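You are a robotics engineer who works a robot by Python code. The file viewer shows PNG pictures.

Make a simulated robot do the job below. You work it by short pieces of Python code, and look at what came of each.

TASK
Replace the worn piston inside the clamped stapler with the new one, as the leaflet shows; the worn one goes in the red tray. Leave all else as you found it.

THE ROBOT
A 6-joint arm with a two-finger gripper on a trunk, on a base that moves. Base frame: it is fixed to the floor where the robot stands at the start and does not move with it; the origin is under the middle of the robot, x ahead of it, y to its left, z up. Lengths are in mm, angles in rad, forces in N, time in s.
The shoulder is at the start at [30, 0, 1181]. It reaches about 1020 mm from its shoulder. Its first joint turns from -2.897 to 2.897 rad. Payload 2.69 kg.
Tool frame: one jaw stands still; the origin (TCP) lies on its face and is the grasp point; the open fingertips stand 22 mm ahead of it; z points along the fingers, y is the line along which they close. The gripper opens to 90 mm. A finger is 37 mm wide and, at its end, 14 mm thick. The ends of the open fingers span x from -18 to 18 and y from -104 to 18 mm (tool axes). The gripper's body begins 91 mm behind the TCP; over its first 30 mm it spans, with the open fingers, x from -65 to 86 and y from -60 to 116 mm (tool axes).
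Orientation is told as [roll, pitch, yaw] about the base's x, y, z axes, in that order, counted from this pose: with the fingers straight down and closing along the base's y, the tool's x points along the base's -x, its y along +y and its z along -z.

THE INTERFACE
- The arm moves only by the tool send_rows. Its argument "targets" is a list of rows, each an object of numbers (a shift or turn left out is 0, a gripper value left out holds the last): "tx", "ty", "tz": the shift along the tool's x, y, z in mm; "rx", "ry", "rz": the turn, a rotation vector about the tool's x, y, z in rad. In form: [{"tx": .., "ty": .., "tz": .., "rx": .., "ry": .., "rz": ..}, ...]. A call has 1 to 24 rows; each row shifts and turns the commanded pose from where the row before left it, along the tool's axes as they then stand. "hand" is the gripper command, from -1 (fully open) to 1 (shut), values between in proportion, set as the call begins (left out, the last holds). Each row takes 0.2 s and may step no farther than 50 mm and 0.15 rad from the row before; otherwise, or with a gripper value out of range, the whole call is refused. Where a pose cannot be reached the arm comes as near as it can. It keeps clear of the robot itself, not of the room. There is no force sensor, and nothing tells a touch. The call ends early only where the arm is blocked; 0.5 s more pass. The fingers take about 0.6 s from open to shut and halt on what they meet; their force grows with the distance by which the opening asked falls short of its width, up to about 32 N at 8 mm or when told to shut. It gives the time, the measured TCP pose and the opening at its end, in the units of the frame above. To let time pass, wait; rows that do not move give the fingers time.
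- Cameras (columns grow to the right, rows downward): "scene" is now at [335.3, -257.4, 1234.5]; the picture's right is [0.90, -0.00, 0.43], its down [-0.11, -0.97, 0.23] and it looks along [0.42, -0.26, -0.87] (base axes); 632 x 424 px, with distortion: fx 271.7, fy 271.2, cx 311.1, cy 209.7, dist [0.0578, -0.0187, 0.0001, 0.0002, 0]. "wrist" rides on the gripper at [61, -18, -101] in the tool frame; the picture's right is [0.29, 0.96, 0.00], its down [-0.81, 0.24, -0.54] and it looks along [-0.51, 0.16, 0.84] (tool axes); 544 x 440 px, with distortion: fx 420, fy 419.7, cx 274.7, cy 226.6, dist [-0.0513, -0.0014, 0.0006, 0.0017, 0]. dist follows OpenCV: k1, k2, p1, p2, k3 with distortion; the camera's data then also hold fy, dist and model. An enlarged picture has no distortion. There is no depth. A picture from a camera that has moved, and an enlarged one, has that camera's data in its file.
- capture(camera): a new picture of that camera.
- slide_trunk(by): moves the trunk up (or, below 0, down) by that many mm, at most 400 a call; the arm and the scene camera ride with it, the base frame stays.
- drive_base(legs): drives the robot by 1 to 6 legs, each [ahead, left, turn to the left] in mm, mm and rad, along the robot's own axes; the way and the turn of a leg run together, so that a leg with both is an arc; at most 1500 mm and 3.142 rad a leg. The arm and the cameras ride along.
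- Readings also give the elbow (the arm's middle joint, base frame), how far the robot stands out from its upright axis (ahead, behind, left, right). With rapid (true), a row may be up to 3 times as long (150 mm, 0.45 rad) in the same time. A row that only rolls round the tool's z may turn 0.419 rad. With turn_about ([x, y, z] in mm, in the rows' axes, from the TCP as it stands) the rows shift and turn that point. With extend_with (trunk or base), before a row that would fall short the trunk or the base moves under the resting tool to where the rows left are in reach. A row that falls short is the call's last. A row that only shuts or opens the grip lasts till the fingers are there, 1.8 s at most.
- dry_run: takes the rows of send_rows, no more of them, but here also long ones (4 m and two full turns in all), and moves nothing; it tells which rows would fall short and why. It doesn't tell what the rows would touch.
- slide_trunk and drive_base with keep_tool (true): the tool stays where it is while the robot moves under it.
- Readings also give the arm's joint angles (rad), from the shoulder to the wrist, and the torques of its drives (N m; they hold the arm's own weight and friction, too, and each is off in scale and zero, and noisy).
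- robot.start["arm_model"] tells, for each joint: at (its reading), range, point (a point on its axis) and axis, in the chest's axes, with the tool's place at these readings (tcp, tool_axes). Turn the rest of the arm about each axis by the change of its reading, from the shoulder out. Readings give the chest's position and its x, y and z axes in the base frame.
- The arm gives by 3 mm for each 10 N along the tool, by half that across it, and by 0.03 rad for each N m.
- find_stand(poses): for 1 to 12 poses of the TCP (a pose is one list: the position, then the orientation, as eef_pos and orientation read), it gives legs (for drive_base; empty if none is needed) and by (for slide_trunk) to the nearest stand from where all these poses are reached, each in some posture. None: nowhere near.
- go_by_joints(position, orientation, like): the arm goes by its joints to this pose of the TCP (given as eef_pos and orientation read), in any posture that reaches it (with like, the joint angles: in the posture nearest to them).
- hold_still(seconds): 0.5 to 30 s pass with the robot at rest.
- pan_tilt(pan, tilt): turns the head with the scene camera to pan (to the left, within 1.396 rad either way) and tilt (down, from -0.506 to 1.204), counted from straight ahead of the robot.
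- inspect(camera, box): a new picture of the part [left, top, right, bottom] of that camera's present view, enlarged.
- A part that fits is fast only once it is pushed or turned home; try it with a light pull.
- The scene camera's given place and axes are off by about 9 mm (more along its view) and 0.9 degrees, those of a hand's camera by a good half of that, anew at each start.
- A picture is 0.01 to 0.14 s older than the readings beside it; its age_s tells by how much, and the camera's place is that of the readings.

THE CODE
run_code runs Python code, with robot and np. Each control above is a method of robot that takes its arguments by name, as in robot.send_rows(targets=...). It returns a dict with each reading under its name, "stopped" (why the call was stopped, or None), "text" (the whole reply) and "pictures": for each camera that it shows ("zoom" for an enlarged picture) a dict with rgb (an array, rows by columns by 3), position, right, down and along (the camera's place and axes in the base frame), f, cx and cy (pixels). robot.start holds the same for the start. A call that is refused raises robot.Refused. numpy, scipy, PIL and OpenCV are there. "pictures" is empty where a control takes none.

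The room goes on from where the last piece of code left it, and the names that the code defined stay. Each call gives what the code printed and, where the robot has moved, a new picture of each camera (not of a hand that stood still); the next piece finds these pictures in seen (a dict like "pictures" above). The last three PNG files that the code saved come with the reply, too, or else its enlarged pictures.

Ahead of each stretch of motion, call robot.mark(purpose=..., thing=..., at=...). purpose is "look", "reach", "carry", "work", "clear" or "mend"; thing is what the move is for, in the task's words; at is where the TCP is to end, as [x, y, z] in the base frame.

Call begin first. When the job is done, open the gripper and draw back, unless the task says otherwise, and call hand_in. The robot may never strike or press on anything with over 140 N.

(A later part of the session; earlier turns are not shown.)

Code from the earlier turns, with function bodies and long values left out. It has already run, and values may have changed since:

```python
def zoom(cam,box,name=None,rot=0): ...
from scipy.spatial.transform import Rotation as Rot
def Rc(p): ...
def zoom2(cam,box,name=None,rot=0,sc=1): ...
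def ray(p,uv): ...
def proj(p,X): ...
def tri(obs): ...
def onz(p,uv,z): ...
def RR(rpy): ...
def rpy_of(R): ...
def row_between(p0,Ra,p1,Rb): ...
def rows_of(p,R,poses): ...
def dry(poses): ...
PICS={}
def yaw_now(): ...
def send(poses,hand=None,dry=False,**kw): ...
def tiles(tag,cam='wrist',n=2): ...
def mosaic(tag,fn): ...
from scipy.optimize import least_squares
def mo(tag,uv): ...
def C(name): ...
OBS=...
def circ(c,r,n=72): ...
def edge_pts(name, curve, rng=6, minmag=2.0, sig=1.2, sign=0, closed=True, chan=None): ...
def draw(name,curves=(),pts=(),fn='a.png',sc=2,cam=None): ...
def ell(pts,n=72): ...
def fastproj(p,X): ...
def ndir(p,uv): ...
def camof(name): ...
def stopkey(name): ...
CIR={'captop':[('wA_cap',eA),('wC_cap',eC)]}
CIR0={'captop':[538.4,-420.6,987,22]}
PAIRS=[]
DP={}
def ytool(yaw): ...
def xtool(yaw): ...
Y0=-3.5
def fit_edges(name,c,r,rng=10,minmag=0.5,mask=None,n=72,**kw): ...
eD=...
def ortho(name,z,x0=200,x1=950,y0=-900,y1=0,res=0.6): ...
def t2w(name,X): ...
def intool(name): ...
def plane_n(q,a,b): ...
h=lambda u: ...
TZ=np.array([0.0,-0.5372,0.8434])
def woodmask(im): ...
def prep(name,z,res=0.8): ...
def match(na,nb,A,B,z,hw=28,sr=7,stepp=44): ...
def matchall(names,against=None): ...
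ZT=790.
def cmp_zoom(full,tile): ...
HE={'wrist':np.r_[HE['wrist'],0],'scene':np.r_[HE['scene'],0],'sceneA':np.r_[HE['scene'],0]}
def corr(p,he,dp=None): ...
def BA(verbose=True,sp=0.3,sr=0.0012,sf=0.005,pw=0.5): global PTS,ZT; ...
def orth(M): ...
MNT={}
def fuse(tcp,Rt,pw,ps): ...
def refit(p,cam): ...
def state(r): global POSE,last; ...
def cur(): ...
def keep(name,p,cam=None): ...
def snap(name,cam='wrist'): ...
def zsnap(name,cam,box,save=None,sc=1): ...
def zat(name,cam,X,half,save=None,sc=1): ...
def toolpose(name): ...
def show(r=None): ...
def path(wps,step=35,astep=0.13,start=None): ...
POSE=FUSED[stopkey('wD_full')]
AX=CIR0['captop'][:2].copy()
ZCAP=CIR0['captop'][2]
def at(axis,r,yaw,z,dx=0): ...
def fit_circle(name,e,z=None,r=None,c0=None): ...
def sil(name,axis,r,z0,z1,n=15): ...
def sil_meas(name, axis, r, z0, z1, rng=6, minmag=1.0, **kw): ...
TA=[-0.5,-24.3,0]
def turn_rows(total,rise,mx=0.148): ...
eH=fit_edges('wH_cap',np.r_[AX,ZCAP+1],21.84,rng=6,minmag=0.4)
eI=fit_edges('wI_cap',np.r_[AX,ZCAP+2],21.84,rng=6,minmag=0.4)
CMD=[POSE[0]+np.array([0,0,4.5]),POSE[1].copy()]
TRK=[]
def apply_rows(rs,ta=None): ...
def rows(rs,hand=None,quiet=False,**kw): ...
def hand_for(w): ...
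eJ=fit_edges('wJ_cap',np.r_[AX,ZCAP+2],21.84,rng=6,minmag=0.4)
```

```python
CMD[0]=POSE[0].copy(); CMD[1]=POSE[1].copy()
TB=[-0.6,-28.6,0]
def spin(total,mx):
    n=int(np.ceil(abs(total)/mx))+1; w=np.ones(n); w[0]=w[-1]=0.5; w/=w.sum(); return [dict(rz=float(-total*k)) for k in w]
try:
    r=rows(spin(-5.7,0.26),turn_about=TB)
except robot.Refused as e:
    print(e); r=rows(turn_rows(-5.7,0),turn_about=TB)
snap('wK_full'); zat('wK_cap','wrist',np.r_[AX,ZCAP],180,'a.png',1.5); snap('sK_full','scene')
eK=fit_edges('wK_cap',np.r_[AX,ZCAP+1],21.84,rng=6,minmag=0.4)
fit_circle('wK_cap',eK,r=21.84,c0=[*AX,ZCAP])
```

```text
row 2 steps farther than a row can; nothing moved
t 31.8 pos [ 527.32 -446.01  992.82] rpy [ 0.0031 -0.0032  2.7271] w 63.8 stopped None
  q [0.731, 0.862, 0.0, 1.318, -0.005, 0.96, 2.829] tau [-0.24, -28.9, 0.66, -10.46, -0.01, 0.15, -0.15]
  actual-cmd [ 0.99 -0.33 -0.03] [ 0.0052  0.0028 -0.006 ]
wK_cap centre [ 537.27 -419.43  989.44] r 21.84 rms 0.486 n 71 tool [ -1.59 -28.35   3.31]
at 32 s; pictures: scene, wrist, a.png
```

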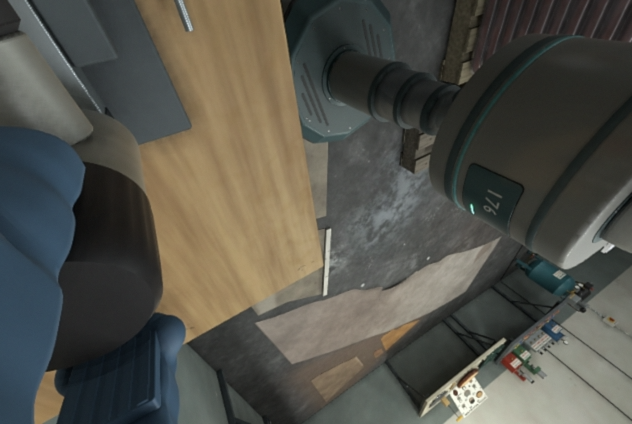

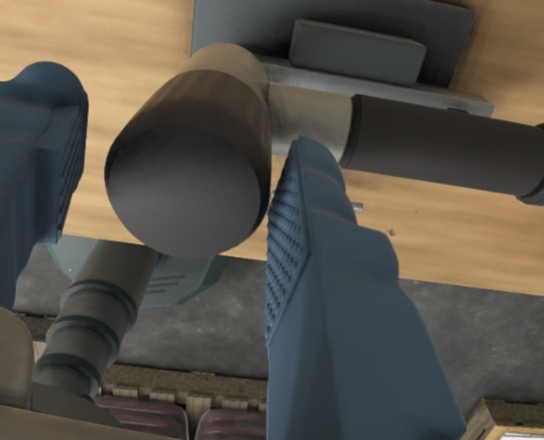

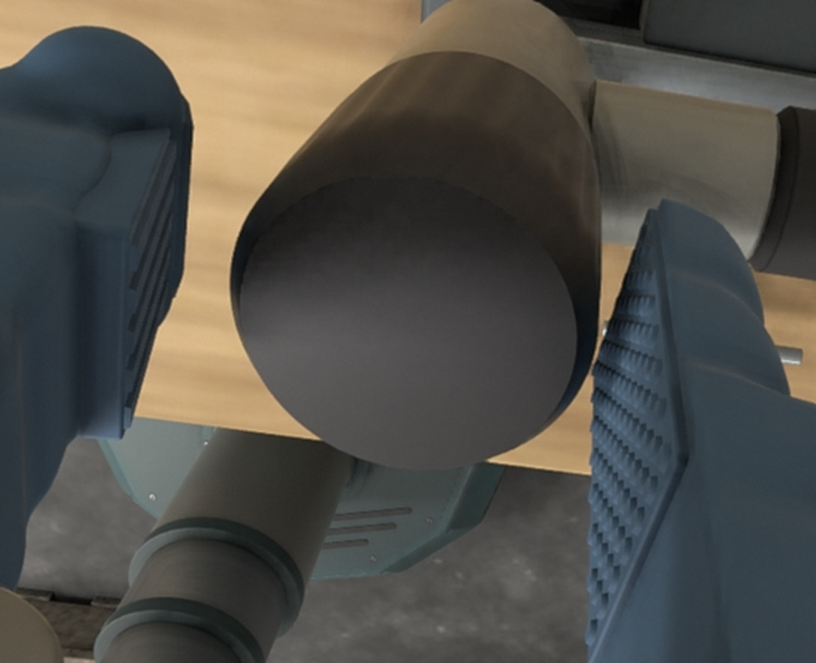

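```python
def cap_meas(tag,zg,save=None):
    snap('w'+tag+'_full'); snap('s'+tag+'_full','scene'); n='w'+tag+'_cap'
    zat(n,'wrist',zg,180,save,1.5)
    e=fit_edges(n,zg,21.84,rng=8,minmag=0.4,n=120)
    import io,contextlib
    with contextlib.redirect_stdout(io.StringIO()): X,_=fit_circle(n,e,r=21.84,c0=zg)
    e=fit_edges(n,X,21.84,rng=2.5,minmag=0.3,n=120); X,_=fit_circle(n,e,r=21.84,c0=X); EDG[n]=e; return X
EDG={}
def tool2w(v): return POSE[0]+POSE[1]@np.array(v,float)
robot.mark(purpose='work',thing='cap of the stapler',at=at(AX,24.3,Y0+5.65,995)[0].round(1).tolist())
r=rows([dict(ty=-3.8,tz=0.5),{},{},{}],hand=1)
cap_meas('L',tool2w([-0.7,-24.3,2.5]))
TA=[-0.3,-24.4,0]
r=rows(turn_rows(2.85,2.5),turn_about=TA)
cap_meas('M',tool2w([-0.7,-24.3,2.5]))
```

```text
t 33.1 pos [ 527.72 -442.02  991.91] rpy [ 0.0037 -0.0018  2.7298] w 48.6 stopped None
  q [0.724, 0.859, 0.0, 1.326, -0.005, 0.953, 2.831] tau [-1.39, -29.9, 0.67, -11.56, 0.33, -0.25, -0.08]
  actual-cmd [-0.12  0.18 -0.42] [ 0.004   0.0017 -0.0032]
wL_cap centre [ 536.49 -419.26  989.22] r 21.84 rms 0.149 n 120 tool [ -1.07 -24.38   2.61]
t 37.5 pos [ 553.02 -400.27  992.8 ] rpy [ 0.002  -0.0028 -0.6995] w 48.6 stopped None
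  q [0.654, 0.834, 0.0, 1.37, 0.002, 0.929, 0.044] tau [-3.37, -30.45, 0.77, -9.83, 0.39, 0.54, -0.14]
  actual-cmd [ 0.27  0.55 -1.72] [ 0.0064 -0.0047  0.0007]
wM_cap centre [ 538.17 -419.72  989.93] r 21.84 rms 0.107 n 119 tool [ -1.16 -24.45   2.82]
at 38 s; pictures: scene, wrist, 177_zoom.png, 184_zoom.png
```

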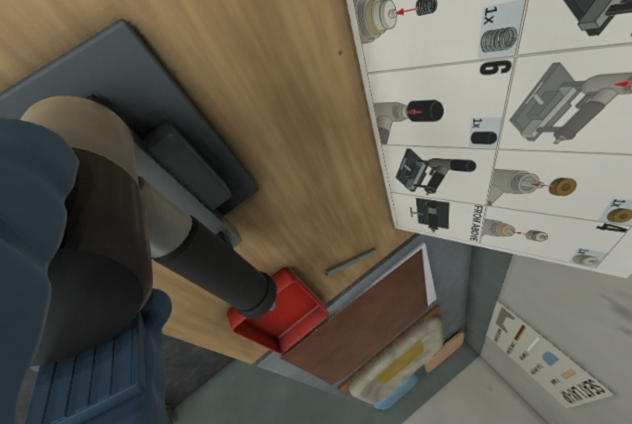

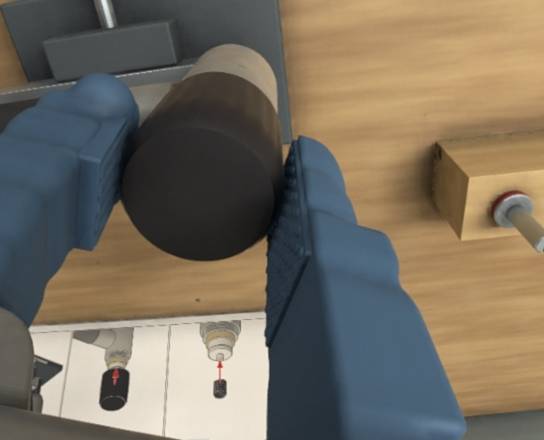

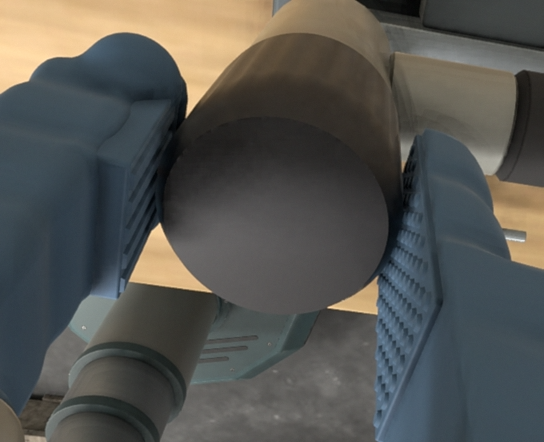

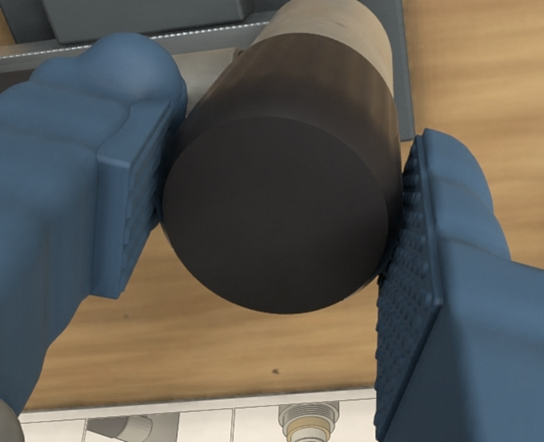

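```python
r=rows(turn_rows(2.87,1.5),turn_about=TA)
cap_meas('N',tool2w([-1,-24.3,2.7]),'a.png')
```

```text
t 41.9 pos [ 517.54 -433.67  993.38] rpy [0.0022 0.0003 2.1655] w 48.6 stopped None
  q [0.726, 0.819, 0.0, 1.398, -0.003, 0.92, -2.89] tau [-1.72, -30.97, 0.59, -9.69, 0.47, 1.48, -0.21]
  actual-cmd [ 0.26 -0.   -2.91] [ 0.0052  0.0003 -0.0044]
wN_cap centre [ 537.2  -419.18  990.67] r 21.84 rms 0.117 n 120 tool [ -0.99 -24.41   2.65]
at 42 s; pictures: scene, wrist, a.png
```

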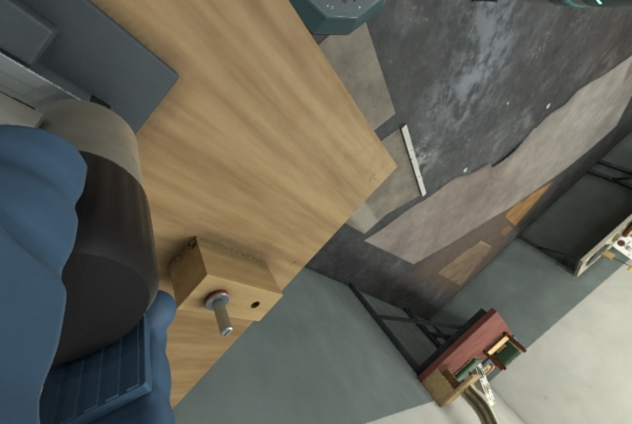

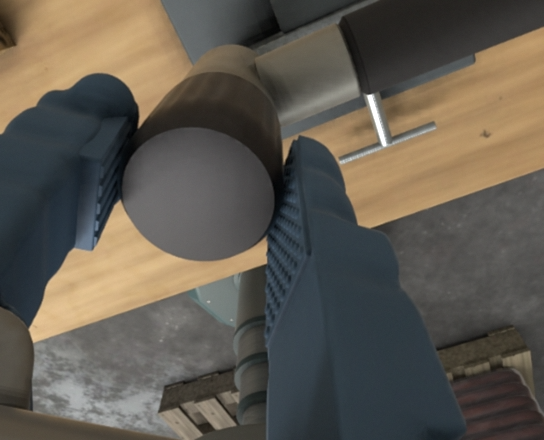

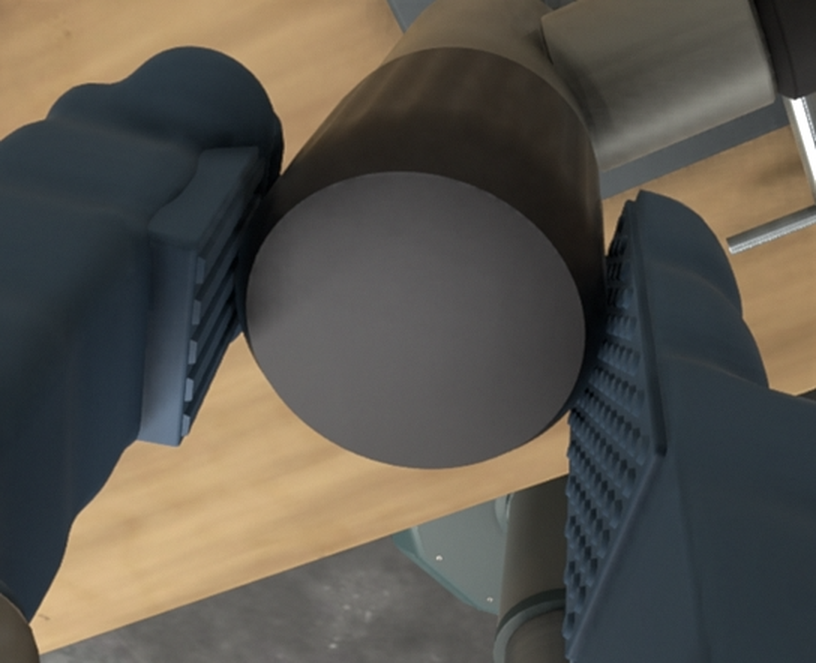

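```python
robot.mark(purpose='reach',thing='cap of the stapler',at=at(AX,24.3,Y0,993)[0].round(1).tolist())
r=rows([dict(tz=2.5),{},dict(ty=4.0)],hand=hand_for(64))
r=rows(turn_rows(-5.7,0),turn_about=[-0.3,-28.5,0])
cap_meas('O',tool2w([-1,-28.3,3]))
```

```text
t 42.9 pos [ 513.82 -435.23  993.96] rpy [ 0.0018 -0.0014  2.167 ] w 63.4 stopped None
  q [0.733, 0.82, 0.0, 1.396, -0.002, 0.923, -2.899] tau [0.19, -28.76, 0.75, -9.91, 0.01, 0.16, -0.15]
  actual-cmd [-0.16  0.71  0.15] [ 0.0068  0.001  -0.0028]
t 51.5 pos [ 526.35 -445.39  993.3 ] rpy [-0.0007  0.0004  2.7492] w 63.4 stopped None
  q [0.731, 0.859, 0.0, 1.323, 0.0, 0.956, 2.801] tau [-0.55, -28.93, 0.72, -10.39, -0.04, 0.15, -0.14]
  actual-cmd [-0.47  0.72 -0.55] [ 0.0071 -0.002  -0.0038]
wO_cap centre [ 536.85 -419.18  991.2 ] r 21.84 rms 0.162 n 119 tool [ -0.32 -28.23   2.12]
at 51 s; pictures: scene, wrist, 204_zoom.png
```

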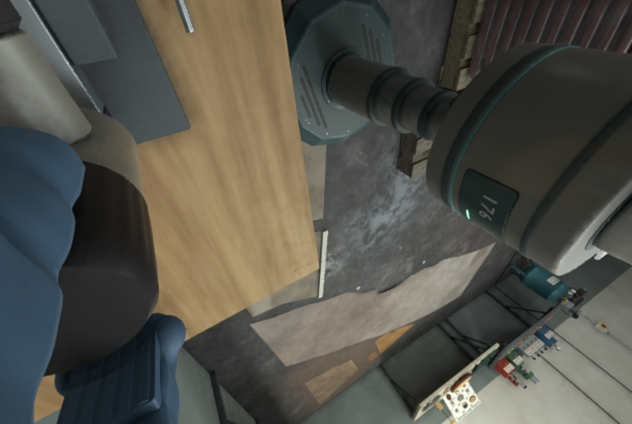

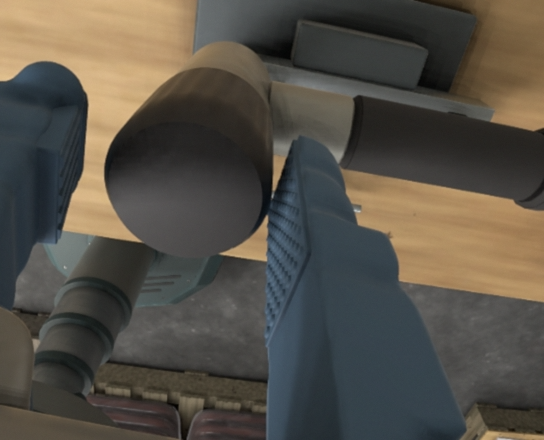

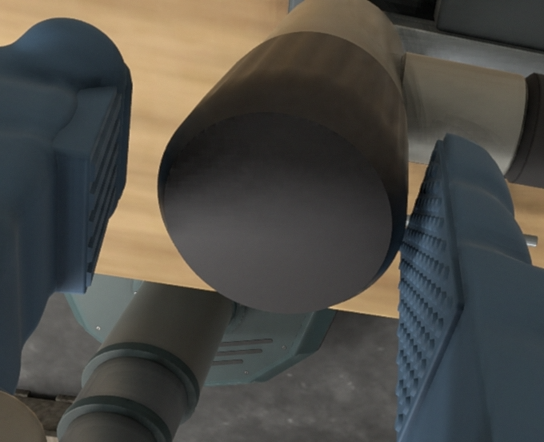

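```python
CMD[1]=Rot.from_rotvec([0.006,0,-0.002]).as_matrix()@CMD[1]
robot.mark(purpose='work',thing='cap of the stapler',at=at(AX,24.3,Y0+5.65,997)[0].round(1).tolist())
r=rows([dict(ty=-3.7),{},{},{}],hand=1)
r=rows(turn_rows(2.85,4.0),turn_about=TA)
cap_meas('P',tool2w([-0.7,-24.3,2.3]))
```

```text
t 52.6 pos [ 527.58 -441.88  993.82] rpy [-0.0007 -0.003   2.7506] w 48.4 stopped None
  q [0.728, 0.857, 0.0, 1.325, 0.0, 0.96, 2.805] tau [0.88, -29.86, 0.69, -11.62, -0.28, -0.52, -0.08]
  actual-cmd [-0.65  0.81 -0.03] [ 0.0024  0.0012 -0.0005]
t 57.0 pos [ 553.07 -400.71  995.19] rpy [ 0.0001 -0.0042 -0.6739] w 48.4 stopped None
  q [0.654, 0.829, 0.0, 1.375, 0.002, 0.929, 0.017] tau [-0.65, -33.07, 0.6, -9.94, 0.28, 1.28, 0.04]
  actual-cmd [ 0.67  0.17 -2.6 ] [-0.0019 -0.0047  0.0083]
wP_cap centre [ 538.06 -420.02  992.34] r 21.84 rms 0.108 n 119 tool [ -0.3  -24.46   2.85]
at 57 s; pictures: scene, wrist, 215_zoom.png
```

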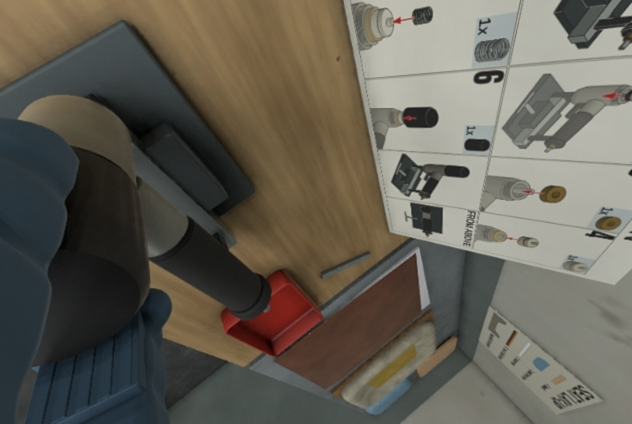

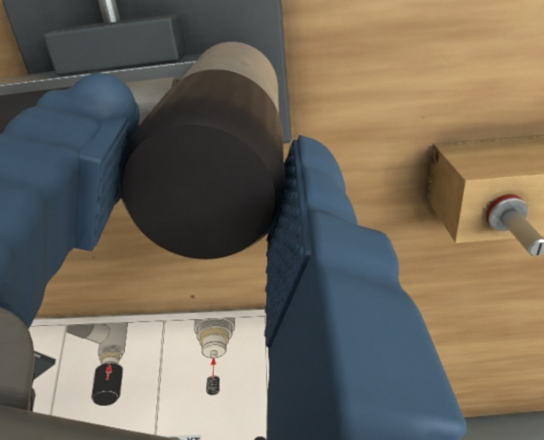

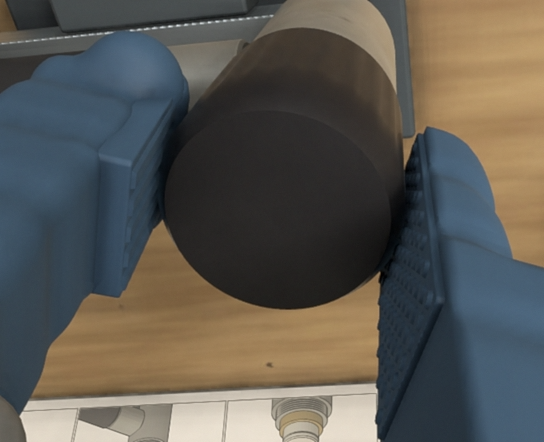

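```python
r=rows(turn_rows(2.85,1.5),turn_about=TA)
cap_meas('Q',tool2w([-0.3,-24.3,2.8]))
```

```text
t 61.4 pos [ 516.93 -433.57  995.64] rpy [ 0.0044 -0.0025  2.166 ] w 48.4 stopped None
  q [0.726, 0.817, 0.0, 1.398, -0.005, 0.927, -2.889] tau [1.76, -34.63, 0.62, -13.65, -0.59, 0.28, -0.13]
  actual-cmd [-0.31  0.41 -3.72] [ 0.0002  0.0037 -0.0019]
wQ_cap centre [ 536.99 -419.73  992.78] r 21.84 rms 0.112 n 120 tool [ -0.21 -24.38   2.76]
at 61 s; pictures: scene, wrist, 223_zoom.png
```

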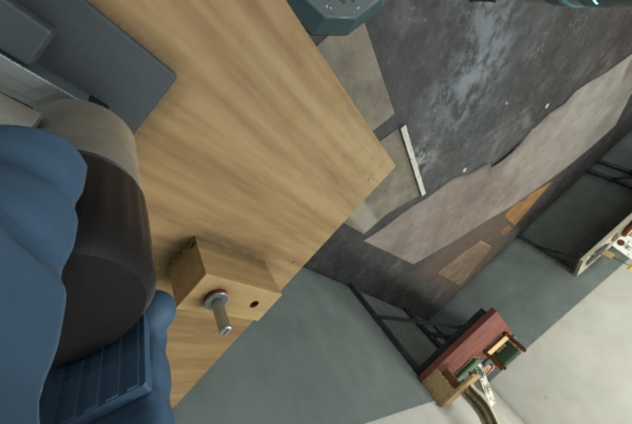

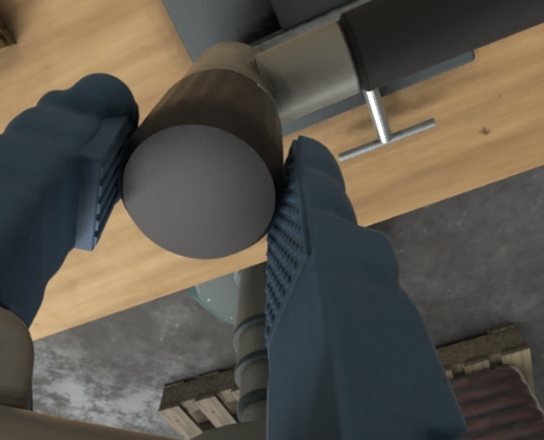

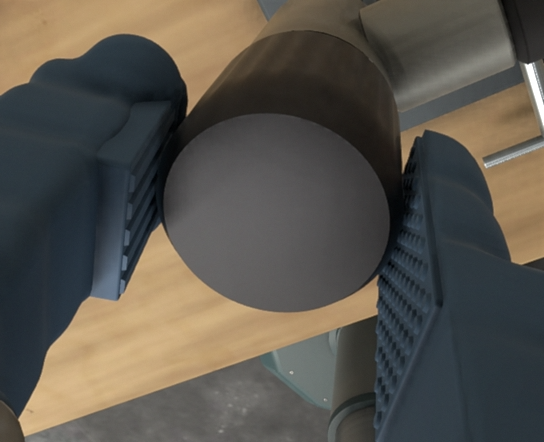

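```python
zsnap('sQ_seam','scene',[60,120,180,240],'a.png',1.5)
robot.mark(purpose='reach',thing='cap of the stapler',at=at(AX,24.3,Y0,995)[0].round(1).tolist())
r=rows([dict(tz=3.5),{},dict(ty=4.0)],hand=hand_for(64))
r=rows(turn_rows(-5.7,0),turn_about=[-0.3,-28.5,0])
X=cap_meas('R',tool2w([-0.5,-28.3,3]))
```

```text
t 62.3 pos [ 514.42 -436.43  996.54] rpy [ 0.0045 -0.0025  2.1669] w 63.5 stopped None
  q [0.733, 0.822, 0.0, 1.388, -0.005, 0.934, -2.897] tau [-0.39, -28.9, 0.79, -9.69, 0.05, -0.02, -0.05]
  actual-cmd [ 0.49 -0.21  0.67] [ 0.0002  0.0038 -0.001 ]
t 71.0 pos [ 526.2  -446.19  995.97] rpy [ 0.0034 -0.0007  2.7488] w 63.5 stopped None
  q [0.731, 0.853, 0.0, 1.325, -0.003, 0.96, 2.805] tau [-0.57, -29.53, 0.59, -10.05, 0.02, -0.04, -0.13]
  actual-cmd [-0.56  0.23  0.12] [-0.0022  0.0006 -0.0023]
wR_cap centre [ 537.1  -419.69  993.09] r 21.84 rms 0.164 n 119 tool [ -0.07 -28.66   2.78]
at 71 s; pictures: scene, wrist, a.png
```

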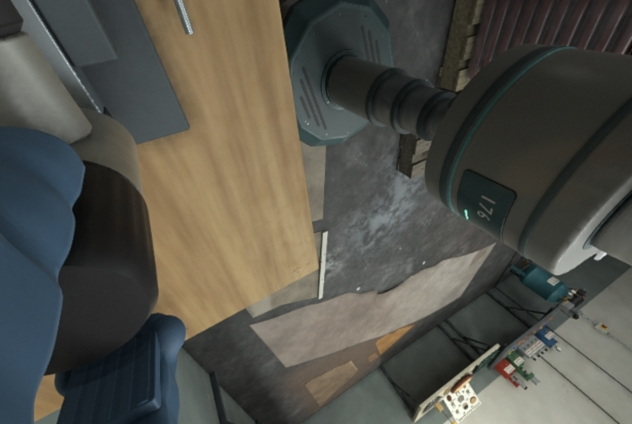

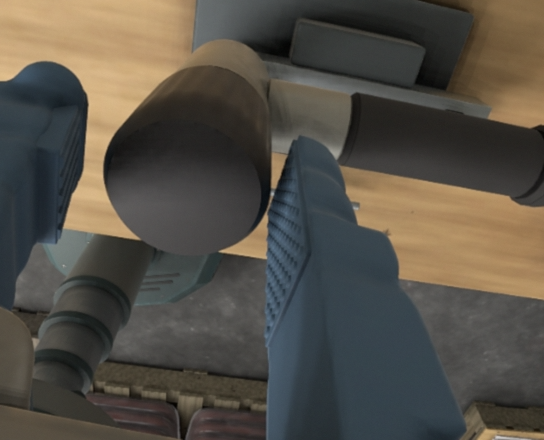

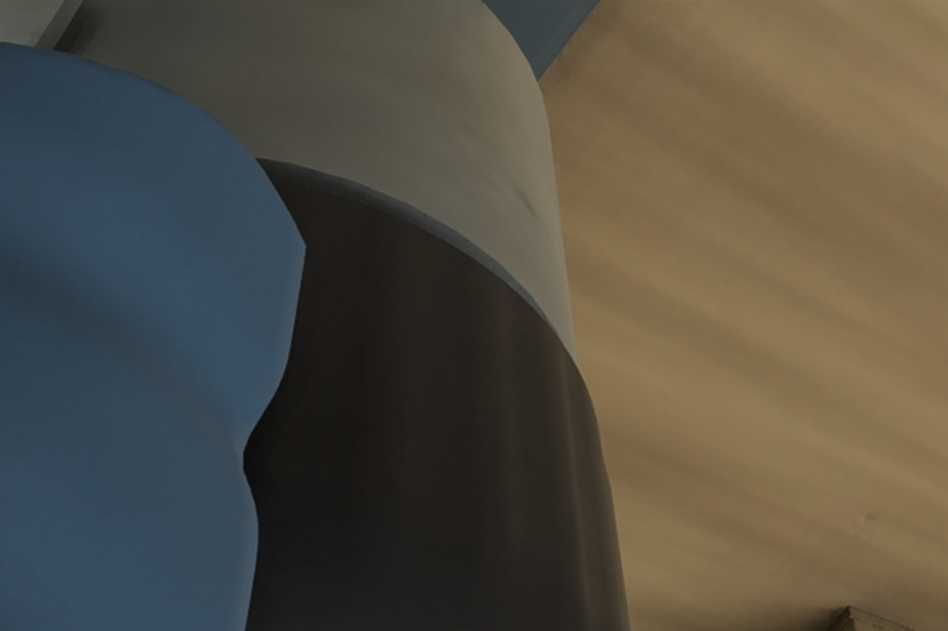

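```python
robot.mark(purpose='work',thing='cap of the stapler',at=at(AX,24.3,Y0+2.85,999)[0].round(1).tolist())
r=rows([dict(ty=-4.1),{},{},{}],hand=1)
r=rows(turn_rows(2.85,4.0),turn_about=TA)
X=cap_meas('S',tool2w([-0.3,-24.3,2.8]))
```

```text
t 72.0 pos [ 528.32 -442.51  996.3 ] rpy [ 0.002  -0.0023  2.7508] w 48.7 stopped None
  q [0.726, 0.855, 0.0, 1.321, -0.003, 0.963, 2.808] tau [0.35, -29.93, 0.69, -11.81, -0.08, -0.49, -0.11]
  actual-cmd [0.   0.12 0.44] [-0.0003  0.0016 -0.0002]
t 76.6 pos [ 551.99 -400.15 1001.23] rpy [-0.0032  0.0009 -0.686 ] w 48.7 stopped None
  q [0.653, 0.827, 0.0, 1.365, -0.003, 0.946, 0.035] tau [0.32, -29.32, 0.68, -9.96, 0.06, 0.11, -0.17]
  actual-cmd [-0.5   0.67  1.43] [-0.0012  0.0014 -0.0039]
wS_cap centre [ 537.42 -419.72  997.53] r 21.84 rms 0.12 n 119 tool [ -1.13 -24.36   3.77]
at 77 s; pictures: scene, wrist, 247_zoom.png
```

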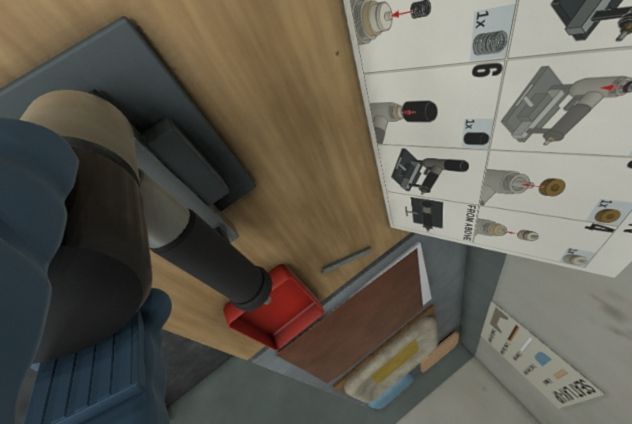

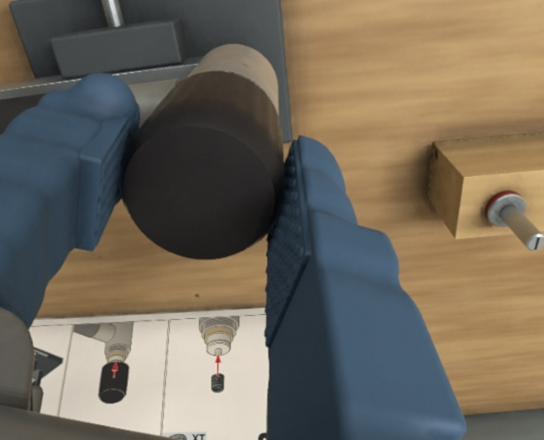

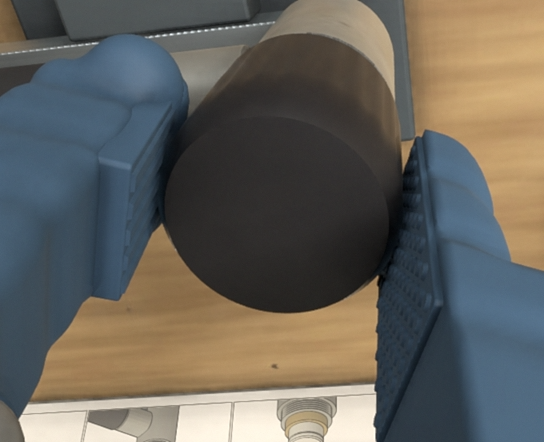

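```python
def send(poses,hand=None,dry=False,**kw):
    rs=rows_of(CMD[0],CMD[1],poses)
    if dry:
        d=robot.dry_run(targets=rs[:24]); print(len(rs),d['text']); return d
    return rows(rs,hand=hand,**kw)
def cmd_o():
    o=rpy_of(CMD[1]); o[2]+=2*np.pi*round((yaw_now()-o[2])/(2*np.pi)); return o
def go(wps,hand=None,step=35,astep=0.13,dry=False,pad=0):
    P=path(wps,step,astep,start=(CMD[0],cmd_o())); P+=[P[-1]]*pad
    return send(P,hand,dry)
print(np.mean([t[1] for t in TRK],0),np.mean([t[2] for t in TRK[-6:]],0),rpy_of(CMD[1]))
PCAP=np.array([575,-165.])
robot.mark(purpose='carry',thing='cap of the stapler',at=at(PCAP,24.4,-0.45,852)[0].round(1).tolist())
o=cmd_o(); o[:2]=0
r=go([(CMD[0]+[0,0,10],o,10),(CMD[0]+[0,0,72],o,21)])
tiles('wT'); tiles('sT','scene'); zat('sT_in','scene',np.r_[AX,960],70,'a.png',1.5); zat('wT_in','wrist',np.r_[AX,950],80,'b.png',1.5)
```

```text
[-0.0086  0.2581 -0.6015] [-0.0009  0.0011 -0.0002] [-0.0014  0.0006 -0.6821]
t 78.0 pos [ 553.17 -400.31 1072.33] rpy [-0.0037  0.0018 -0.6852] w 48.7 stopped None
  q [0.653, 0.745, 0.0, 1.311, -0.003, 1.084, 0.033] tau [-0.24, -28.33, 0.74, -10.98, 0.01, 0.01, -0.14]
  actual-cmd [0.68 0.51 0.53] [-0.0017  0.0037 -0.0031]
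at 78 s; pictures: scene, wrist, a.png, b.png
```

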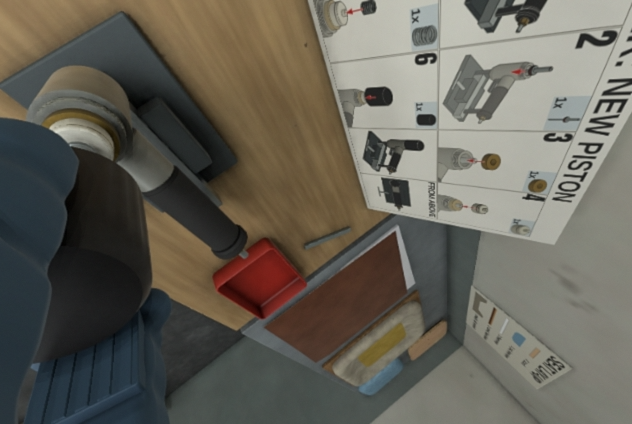

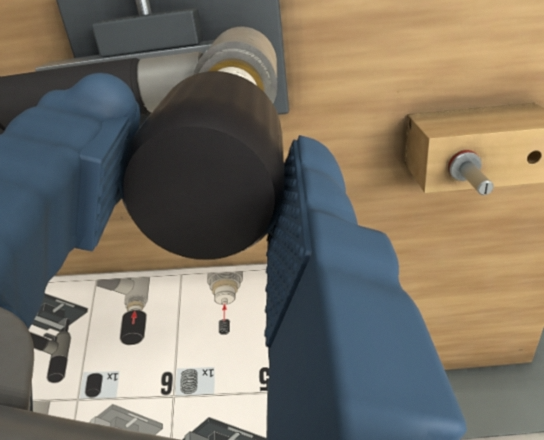

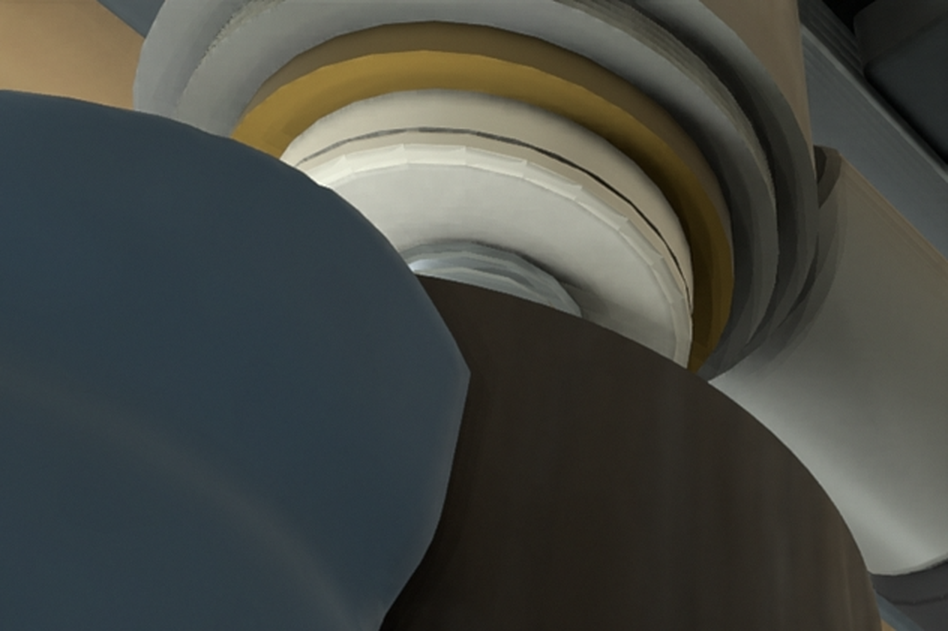

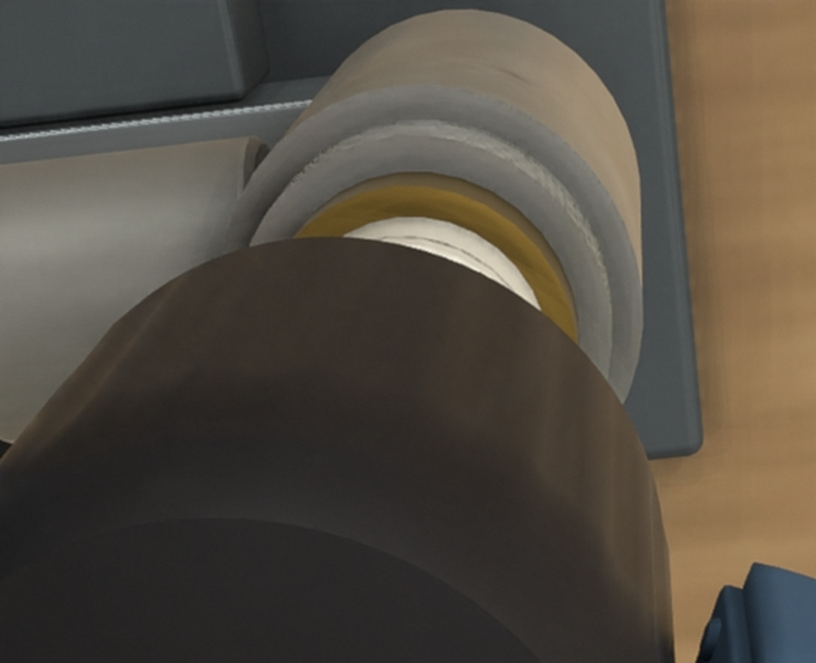

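```python
TIES=[]
def BA(verbose=True,sp=0.35,sr=0.0008,sf=0.002,pw=0.5):
    global ZT,PTS
    from scipy.sparse import lil_matrix
    names=set()
    for o in OBS.values(): names|={n for n,_ in o}
    for o in CIR.values(): names|={n for n,_ in o}
    for a in PAIRS: names|={a[0],a[2]}
    names=sorted(names); stops=sorted({stopkey(n) for n in names})
    pk=list(OBS); ck=list(CIR); hk=list(HE); nh=7*len(hk)
    x0=np.r_[np.concatenate([HE[k] for k in hk]),ZT,np.concatenate([DP.get(k,np.zeros(6)) for k in stops]),np.concatenate([tri([(C(n),uv) for n,uv in OBS[k]])[0] for k in pk]),np.concatenate([CIR0[k] for k in ck])].astype(float)
    io=nh+1; ip=io+6*len(stops); ic=ip+3*len(pk)
    def nd(n,e): return ndir(corr(PICS[n],np.zeros(7)),e)
    ND={k:[nd(n,e) for n,e in CIR[k]] for k in ck}
    NP=[(nd(a[0],a[1]),nd(a[2],a[3])) for a in PAIRS]
    si={n:stops.index(stopkey(n)) for n in names}; hi={n:7*hk.index(camof(n)) for n in names}
    def hit(c,d,z):
        v=(d*[1,1,c['fs']])@c['R'].T; return c['position'][:2]+v[:,:2]*((z-c['position'][2])/v[:,2])[:,None]
    rob=lambda r:np.sign(r)*np.sqrt(2*2.25*(np.sqrt(1+r*r/2.25)-1))
    cache={}
    def res(x,parts=False):
        cams={}
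        for n in names:
            i=si[n]; he=x[hi[n]:hi[n]+7]; dp=x[io+6*i:io+6*i+6]; key=he.tobytes()+dp.tobytes()
            if cache.get(n,(None,))[0]!=key:
                c=corr(PICS[n],he,dp); c['fs']=1+he[6]; c['R']=Rc(c); cache[n]=(key,c)
            cams[n]=cache[n][1]
        pr=[x[:3]/3.5,x[3:6]/0.006,[x[6]/sf],x[7:10]/7,x[10:13]/0.01,[x[13]/sf]]
        for j in range(2,len(hk)): pr.append((x[7*j:7*j+7]-x[7:14])/np.array([5,5,5,.01,.01,.01,1e-4]))
        for a,b,sg in TIES:
            i,j=ck.index(a),ck.index(b); pr.append((x[ic+4*i:ic+4*i+4]-x[ic+4*j:ic+4*j+4])/np.array(sg))
        out={'prior':np.r_[np.concatenate(pr),(x[:3]@TZ+2.5)/0.1,(x[nh]-791)/20,(x[io:ip].reshape(-1,6)/np.array([sp]*3+[sr]*3)).ravel()]}
        for j,k in enumerate(pk):
            out[k]=rob(np.concatenate([(fastproj(cams[n],x[ip+3*j:ip+3*j+3])[0]-uv)/(1.0 if 'dist' not in PICS[n] else 0.7) for n,uv in OBS[k]]))
        for j,k in enumerate(ck):
            c=x[ic+4*j:ic+4*j+4]
            for (n,e),d in zip(CIR[k],ND[k]):
                h=hit(cams[n],d,c[2]); dist=np.linalg.norm(c[:3]-cams[n]['position'])
                out[k+n]=rob((np.linalg.norm(h-c[:2],axis=1)-c[3])/(dist/PICS[n]['f']*0.6))/np.sqrt(len(e)/12)
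        for j,(a,(da,db)) in enumerate(zip(PAIRS,NP)):
            dd=hit(cams[a[0]],da,x[nh])-hit(cams[a[2]],db,x[nh]); out['%s-%s'%(a[0],a[2])]=pw*rob(np.einsum('nij,nj->ni',a[4],dd).ravel())
        return out if parts else np.concatenate(list(out.values()))
    s=least_squares(res,x0,x_scale='jac',max_nfev=12); x=s.x
    sd=np.sqrt(np.diag(np.linalg.inv(s.jac.T@s.jac)))
    for j,k in enumerate(hk): HE[k]=x[7*j:7*j+7].copy(); print(k,HE[k],'+-',sd[7*j:7*j+7])
    ZT=x[nh]; print('ZT',ZT,sd[nh],'cost',s.cost,'wrist in tool',MNT['wrist'][0]+MNT['wrist'][1]@HE['wrist'][:3])
    for i,k in enumerate(stops): DP[k]=x[io+6*i:io+6*i+6].copy()
    for j,k in enumerate(ck): CIR0[k]=x[ic+4*j:ic+4*j+4].copy()
    PTS={k:x[ip+3*j:ip+3*j+3].copy() for j,k in enumerate(pk)}
    for j,k in enumerate(ck): print(k,x[ic+4*j:ic+4*j+4].round(2),sd[ic+4*j:ic+4*j+4].round(2))
    if verbose:
        for j,k in enumerate(pk): print(k,x[ip+3*j:ip+3*j+3].round(1))
        for k in stops: print(np.array(k),DP[k])
        print({k:round(float(np.sqrt(np.mean(v**2))),2) for k,v in res(x,True).items()})
for t,z in [('L',989.2),('M',989.9),('N',990.7),('P',992.3),('Q',992.8)]:
    CIR['cap'+t]=[('w%s_cap'%t,EDG['w%s_cap'%t][::2])]; CIR0['cap'+t]=np.r_[AX,z,21.84]; TIES.append(('cap'+t,'captop',[.15,.15,100,.02]))
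def refine(n,X):
    e=fit_edges(n,X,21.84,rng=2.5,minmag=0.3,n=72); return e
CIR['captop']=[c for c in CIR['captop'] if c[0]!='wD_cap']+[('wD_cap',edge_pts('wD_cap',ell(eD[(eD[:,0]<330)|(eD[:,1]<270)]),rng=2,minmag=.3)),('wE_cap',refine('wE_cap',[536.88,-419.23,988.32]))]
import time; t0=time.time()
matchall(['wG_full','sG_full','wH_full','sH_full','wT_full','sT_full'],['wA','wB_full','wC_full','S0','sD_full','wT_full'])
print(time.time()-t0)
```

```text
wG_full wA 4; wG_full wB_full 3; wG_full wC_full 2; wG_full S0 2; wG_full wT_full 6; sG_full wA 3; sG_full wB_full 15; sG_full wC_full 10; sG_full S0 12; wH_full wA 3; wH_full wB_full 2; wH_full S0 4; wH_full sD_full 2; sH_full wA 4; sH_full wB_full 11; sH_full S0 26; sH_full sD_full 23; wT_full wA 2; wT_full wB_full 2; wT_full S0 2; sT_full wA 3; sT_full wB_full 16; sT_full wC_full 11; sT_full S0 12; 10.956713676452637
at 78 s; pictures: none, as the robot has not moved
```

```python
t0=time.time(); BA(); print(time.time()-t0)
```

```text
wrist [-2.7709  0.2913 -2.781   0.0067  0.0067 -0.0038 -0.0013] +- [0.1986 0.2021 0.1501 0.0006 0.0009 0.0013 0.001 ]
scene [-7.2851 -5.5127  8.0975  0.0044 -0.0077  0.0064 -0.0017] +- [0.2401 0.2816 0.3525 0.001  0.0011 0.0012 0.0011]
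sceneA [-8.3557 -0.3103 10.9072  0.0052 -0.0065  0.0077 -0.0017] +- [0.4279 0.5289 0.6211 0.0012 0.0009 0.0014 0.0011]
ZT 788.2770045495138 0.5803899149669228 cost 183.29852548141957 wrist in tool [  61.2429  -21.014  -103.5016]
captop [ 537.31 -419.53  987.61   21.89] [0.12 0.12 0.38 0.04]
capL [ 537.29 -419.52  989.07   21.89] [0.18 0.18 0.48 0.05]
capM [ 537.35 -419.51  989.74   21.89] [0.17 0.17 0.48 0.05]
capN [ 537.36 -419.55  990.45   21.9 ] [0.18 0.18 0.48 0.05]
capP [ 537.33 -419.56  992.17   21.89] [0.17 0.17 0.48 0.05]
capQ [ 537.33 -419.63  992.5    21.9 ] [0.18 0.18 0.48 0.05]
knot1 [ 379.9 -532.3  788.7]
knot2 [ 721.4 -553.4  788.5]
T1 [ 445.  -434.7  817. ]
T2 [ 425.8 -501.5  816.9]
btnr [ 649.6 -305.1  852.8]
btfr [ 696.4 -318.6  853.7]
bbnr [ 650.9 -305.5  786.5]
ptop [ 679.6 -283.2  900.4]
leafin [ 760.7 -493.2  799.9]
knot1b [ 399.3 -553.4  788.4]
hole [ 696.2 -225.5  854.4]
btnl [ 681.  -190.5  854.3]
btfl [ 727.7 -204.3  854.8]
[ 289.  -345.2 1165.4] [ 0.427   0.0424  0.6581  0.0007 -0.0004  0.0013]
[ 401.6 -383.6 1117.5] [-0.0554 -0.0796 -0.1073 -0.0001  0.0009  0.0007]
[ 516.2 -433.   991.1] [ 0.445  -0.5411  0.1125 -0.0004 -0.0003 -0.0021]
[ 517.1 -434.4  992.7] [-0.281  0.086 -0.     0.     0.     0.   ]
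[ 517.1 -433.2  994.5] [-0.0965  0.5167 -0.0001  0.      0.      0.0001]
[ 523.1 -448.2 1032.4] [-0.3016  0.2663 -0.4145 -0.0004 -0.0007  0.0005]
[ 526.9 -442.4  991.4] [ 0.1425 -0.0707 -0.      0.0001 -0.     -0.    ]
[ 527. -446.  992.] [-0.1708 -0.3243 -0.3289 -0.      0.      0.    ]
[ 551.6 -399.9  992.6] [-0.2294 -0.1138 -0.     -0.0001 -0.     -0.    ]
[ 553.  -400.9  994.6] [-0.115   0.1499 -0.0001 -0.0001 -0.     -0.    ]
[ 553.4 -400.3 1072.3] [-0.0525 -0.1264 -0.081  -0.0003 -0.0002  0.0004]
[ 553.5 -400.7  990.7] [-0.1333  0.0507  0.2833 -0.     -0.0005 -0.0008]
[ 571.5 -430.3 1073.7] [ 0.4213  0.1437 -0.121  -0.0001  0.0001  0.    ]
{'prior': 0.64, 'knot1': 0.69, 'knot2': 0.35, 'T1': 0.83, 'T2': 0.42, 'btnr': 0.23, 'btfr': 0.66, 'bbnr': 0.52, 'ptop': 0.88, 'leafin': 0.08, 'knot1b': 0.11, 'hole': 0.19, 'btnl': 0.16, 'btfl': 0.05, 'captopwA_cap': 0.31, 'captopwC_cap': 0.35, 'captopsC_cap': 0.76, 'captopwD_cap': 0.48, 'captopwE_cap': 0.49, 'capLwL_cap': 0.45, 'capMwM_cap': 0.31, 'capNwN_cap': 0.34, 'capPwP_cap': 0.35, 'capQwQ_cap': 0.35, 'wA-wB_full': 0.34, 'wA-wC_full': 0.33, 'wA-S0': 0.31, 'wA-sB_full': 0.58, 'wA-sC_full': 1.1, 'wA-sD_full': 0.39, 'wB_full-wC_full': 0.52, 'wB_full-wD_full': 0.56, 'wB_full-S0': 0.33, 'wB_full-sB_full': 0.61, 'wB_full-sC_full': 0.82, 'wB_full-sD_full': 0.48, 'wC_full-wD_full': 0.17, 'wC_full-S0': 0.37, 'wC_full-sB_full': 0.53, 'wC_full-sC_full': 0.86, 'wD_full-S0': 0.59, 'wD_full-sB_full': 0.59, 'wD_full-sC_full': 0.63, 'wD_full-sD_full': 1.21, 'S0-sB_full': 0.41, 'S0-sC_full': 0.57, 'S0-sD_full': 0.43, 'sB_full-sC_full': 0.34, 'wG_full-wA': 0.47, 'wG_full-wB_full': 0.41, 'wG_full-wC_full': 0.5, 'wG_full-S0': 0.48, 'wG_full-wT_full': 0.11, 'sG_full-wA': 0.39, 'sG_full-wB_full': 0.28, 'sG_full-wC_full': 0.41, 'sG_full-S0': 0.23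, 'wH_full-wA': 0.47, 'wH_full-wB_full': 0.56, 'wH_full-S0': 0.74, 'wH_full-sD_full': 1.25, 'sH_full-wA': 0.45, 'sH_full-wB_full': 0.53, 'sH_full-S0': 0.39, 'sH_full-sD_full': 0.28, 'wT_full-wA': 0.66, 'wT_full-wB_full': 0.74, 'wT_full-S0': 0.35, 'sT_full-wA': 0.3, 'sT_full-wB_full': 0.37, 'sT_full-wC_full': 0.51, 'sT_full-S0': 0.33}
13.912410974502563
at 78 s; pictures: none, as the robot has not moved
```

```python
AX=np.array([537.33,-419.56]); ZCAP=CIR0['captop'][2]
def fit_arc(name,e,axis,r=None,z=None,g=0):
    c=C(name); d=ndir(c,e)@Rc(c).T
    def f(x):
        zz=z if z is not None else x[0]; rr=r if r is not None else x[-1]
        h=c['position'][:2]+d[:,:2]*((zz-c['position'][2])/d[:,2])[:,None]
        return np.linalg.norm(h-axis[:2],axis=1)-rr
    s=least_squares(f,np.atleast_1d(np.array(g,float)),loss='soft_l1',f_scale=0.08); print(name,s.x.round(2),'rms',np.sqrt(np.mean(s.fun**2)).round(3),len(e)); return s.x
def poly(pts,n=30,sc=1):
    from scipy.interpolate import splprep,splev
    p=(np.array(pts,float)+.5)/sc-.5; tck,_=splprep(p.T,s=0,k=min(3,len(p)-1)); return np.array(splev(np.linspace(0,1,n),tck)).T
X=cap_meas('T2',tool2w([-1,-24.3,3.5]))
e=edge_pts('wT_in',poly([(130,305),(230,252),(330,237),(450,262),(560,325),(625,405)],sc=1.5),rng=4,closed=False)
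fit_arc('wT_in',e,X,r=25.0,g=[1010]); fit_arc('wT_in',e,X,g=[1010,25])
# shoulder of the body
e=edge_pts('wT_in',poly([(310,112),(360,92),(420,85),(500,100),(580,160),(625,240)],sc=1.5),rng=3,closed=False,minmag=.5)
fit_arc('wT_in',e,AX,r=25.0,g=[930]); fit_arc('wT_in',e,AX,g=[930,25])
```

```text
wT2_cap centre [ 537.94 -419.49 1068.6 ] r 21.84 rms 0.118 n 118 tool [ -0.36 -24.47   3.81]
wT_in [1014.63] rms 0.125 29
wT_in [1016.27   25.34] rms 0.089 29
wT_in [943.35] rms 0.308 29
wT_in [935.45  23.96] rms 0.176 29
at 78 s; pictures: 270_zoom.png
```

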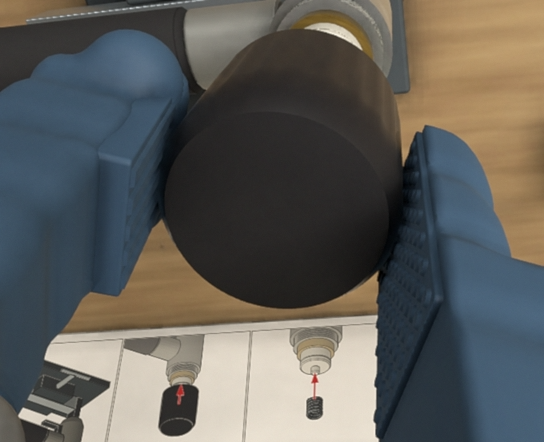

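```python
YP=-0.3
r=go([at(AX+[8,60],24.4,-0.6,1070),at(PCAP+[-8,-60],24.4,-0.4,960),at(PCAP,24.4,YP,885),at(PCAP,24.4,YP,853)+(16,)],step=40)
tiles('wU'); snap('sU_full','scene')
r=go([at(PCAP,24.4,YP,844.5)],step=3)
```

```text
t 80.8 pos [ 582.07 -141.53  852.05] rpy [-0.0024  0.0021 -0.3012] w 48.7 stopped None
  q [0.25, 0.915, 0.0, 1.705, -0.003, 0.52, 0.054] tau [0.43, -27.53, 0.59, -7.04, -0.02, -0.05, -0.14]
  actual-cmd [-0.14  0.16 -0.95] [-0.0017  0.0027 -0.0012]
t 81.7 pos [ 582.4  -140.81  846.07] rpy [-0.0045  0.0007 -0.3027] w 48.7 stopped None
  q [0.25, 0.927, 0.0, 1.703, -0.005, 0.51, 0.059] tau [-1.33, -25.2, 0.69, -6.95, 0.15, -0.26, -0.16]
  actual-cmd [0.19 0.88 1.57] [-0.004   0.002  -0.0027]
at 82 s; pictures: scene, wrist, 276_zoom.png, 277_zoom.png, 278_zoom.png
```

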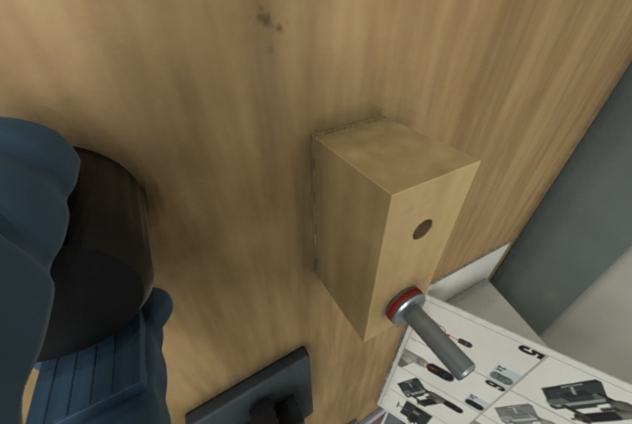

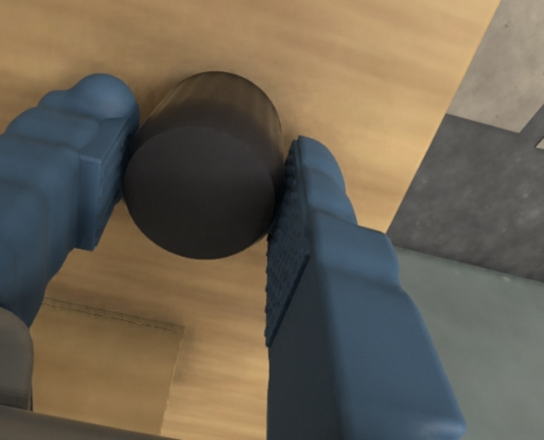

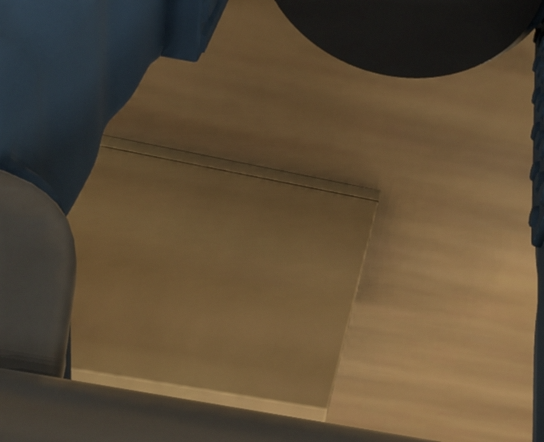

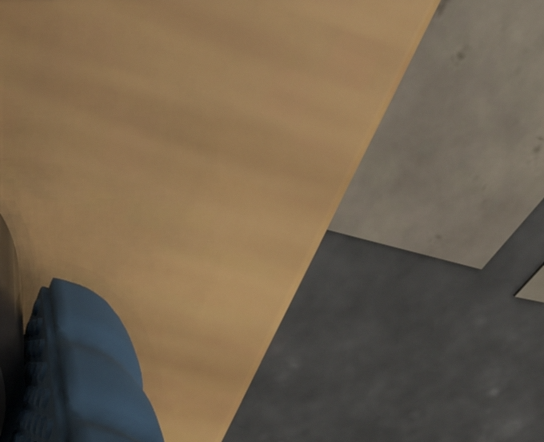

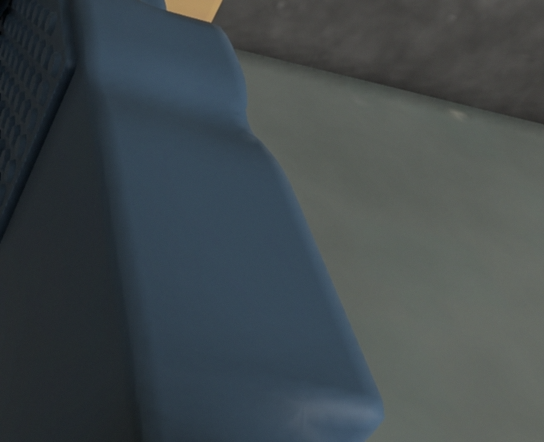

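```python
tiles('sV','scene'); tiles('wV')
zsnap('sV_p','scene',[370,270,500,390],'a.png',1.8)
Xc=cap_meas('V',tool2w([-0.4,-24.4,3.8])); ZCAPSET=POSE[0][2]
robot.mark(purpose='clear',thing='cap of the stapler',at=at(PCAP,28,YP,905)[0].round(1).tolist())
r=go([at(PCAP,24.4,YP,845.5),at(PCAP,24.4,YP,845.5),at(PCAP,28.5,YP,849),at(PCAP,29,YP,905)+(28,)],hand=hand_for(64))
Xc=cap_meas('W',Xc); tiles('sW','scene'); tiles('wW')
```

```text
wV_cap centre [ 575.36 -164.25  842.51] r 21.84 rms 0.089 n 120 tool [ -0.27 -24.46   3.67]
t 83.5 pos [ 583.32 -135.79  904.9 ] rpy [-0.0047  0.0025 -0.3034] w 63.7 stopped None
  q [0.239, 0.812, 0.0, 1.728, -0.005, 0.6, 0.068] tau [0.05, -26.27, 0.64, -7.9, 0.03, 0.09, -0.15]
  actual-cmd [-0.25  1.5  -0.1 ] [-0.0038  0.0038 -0.0034]
wW_cap centre [ 574.11 -164.73  843.03] r 21.84 rms 0.177 n 119 tool [ -0.01 -30.08  62.01]
at 84 s; pictures: scene, wrist, a.png
```

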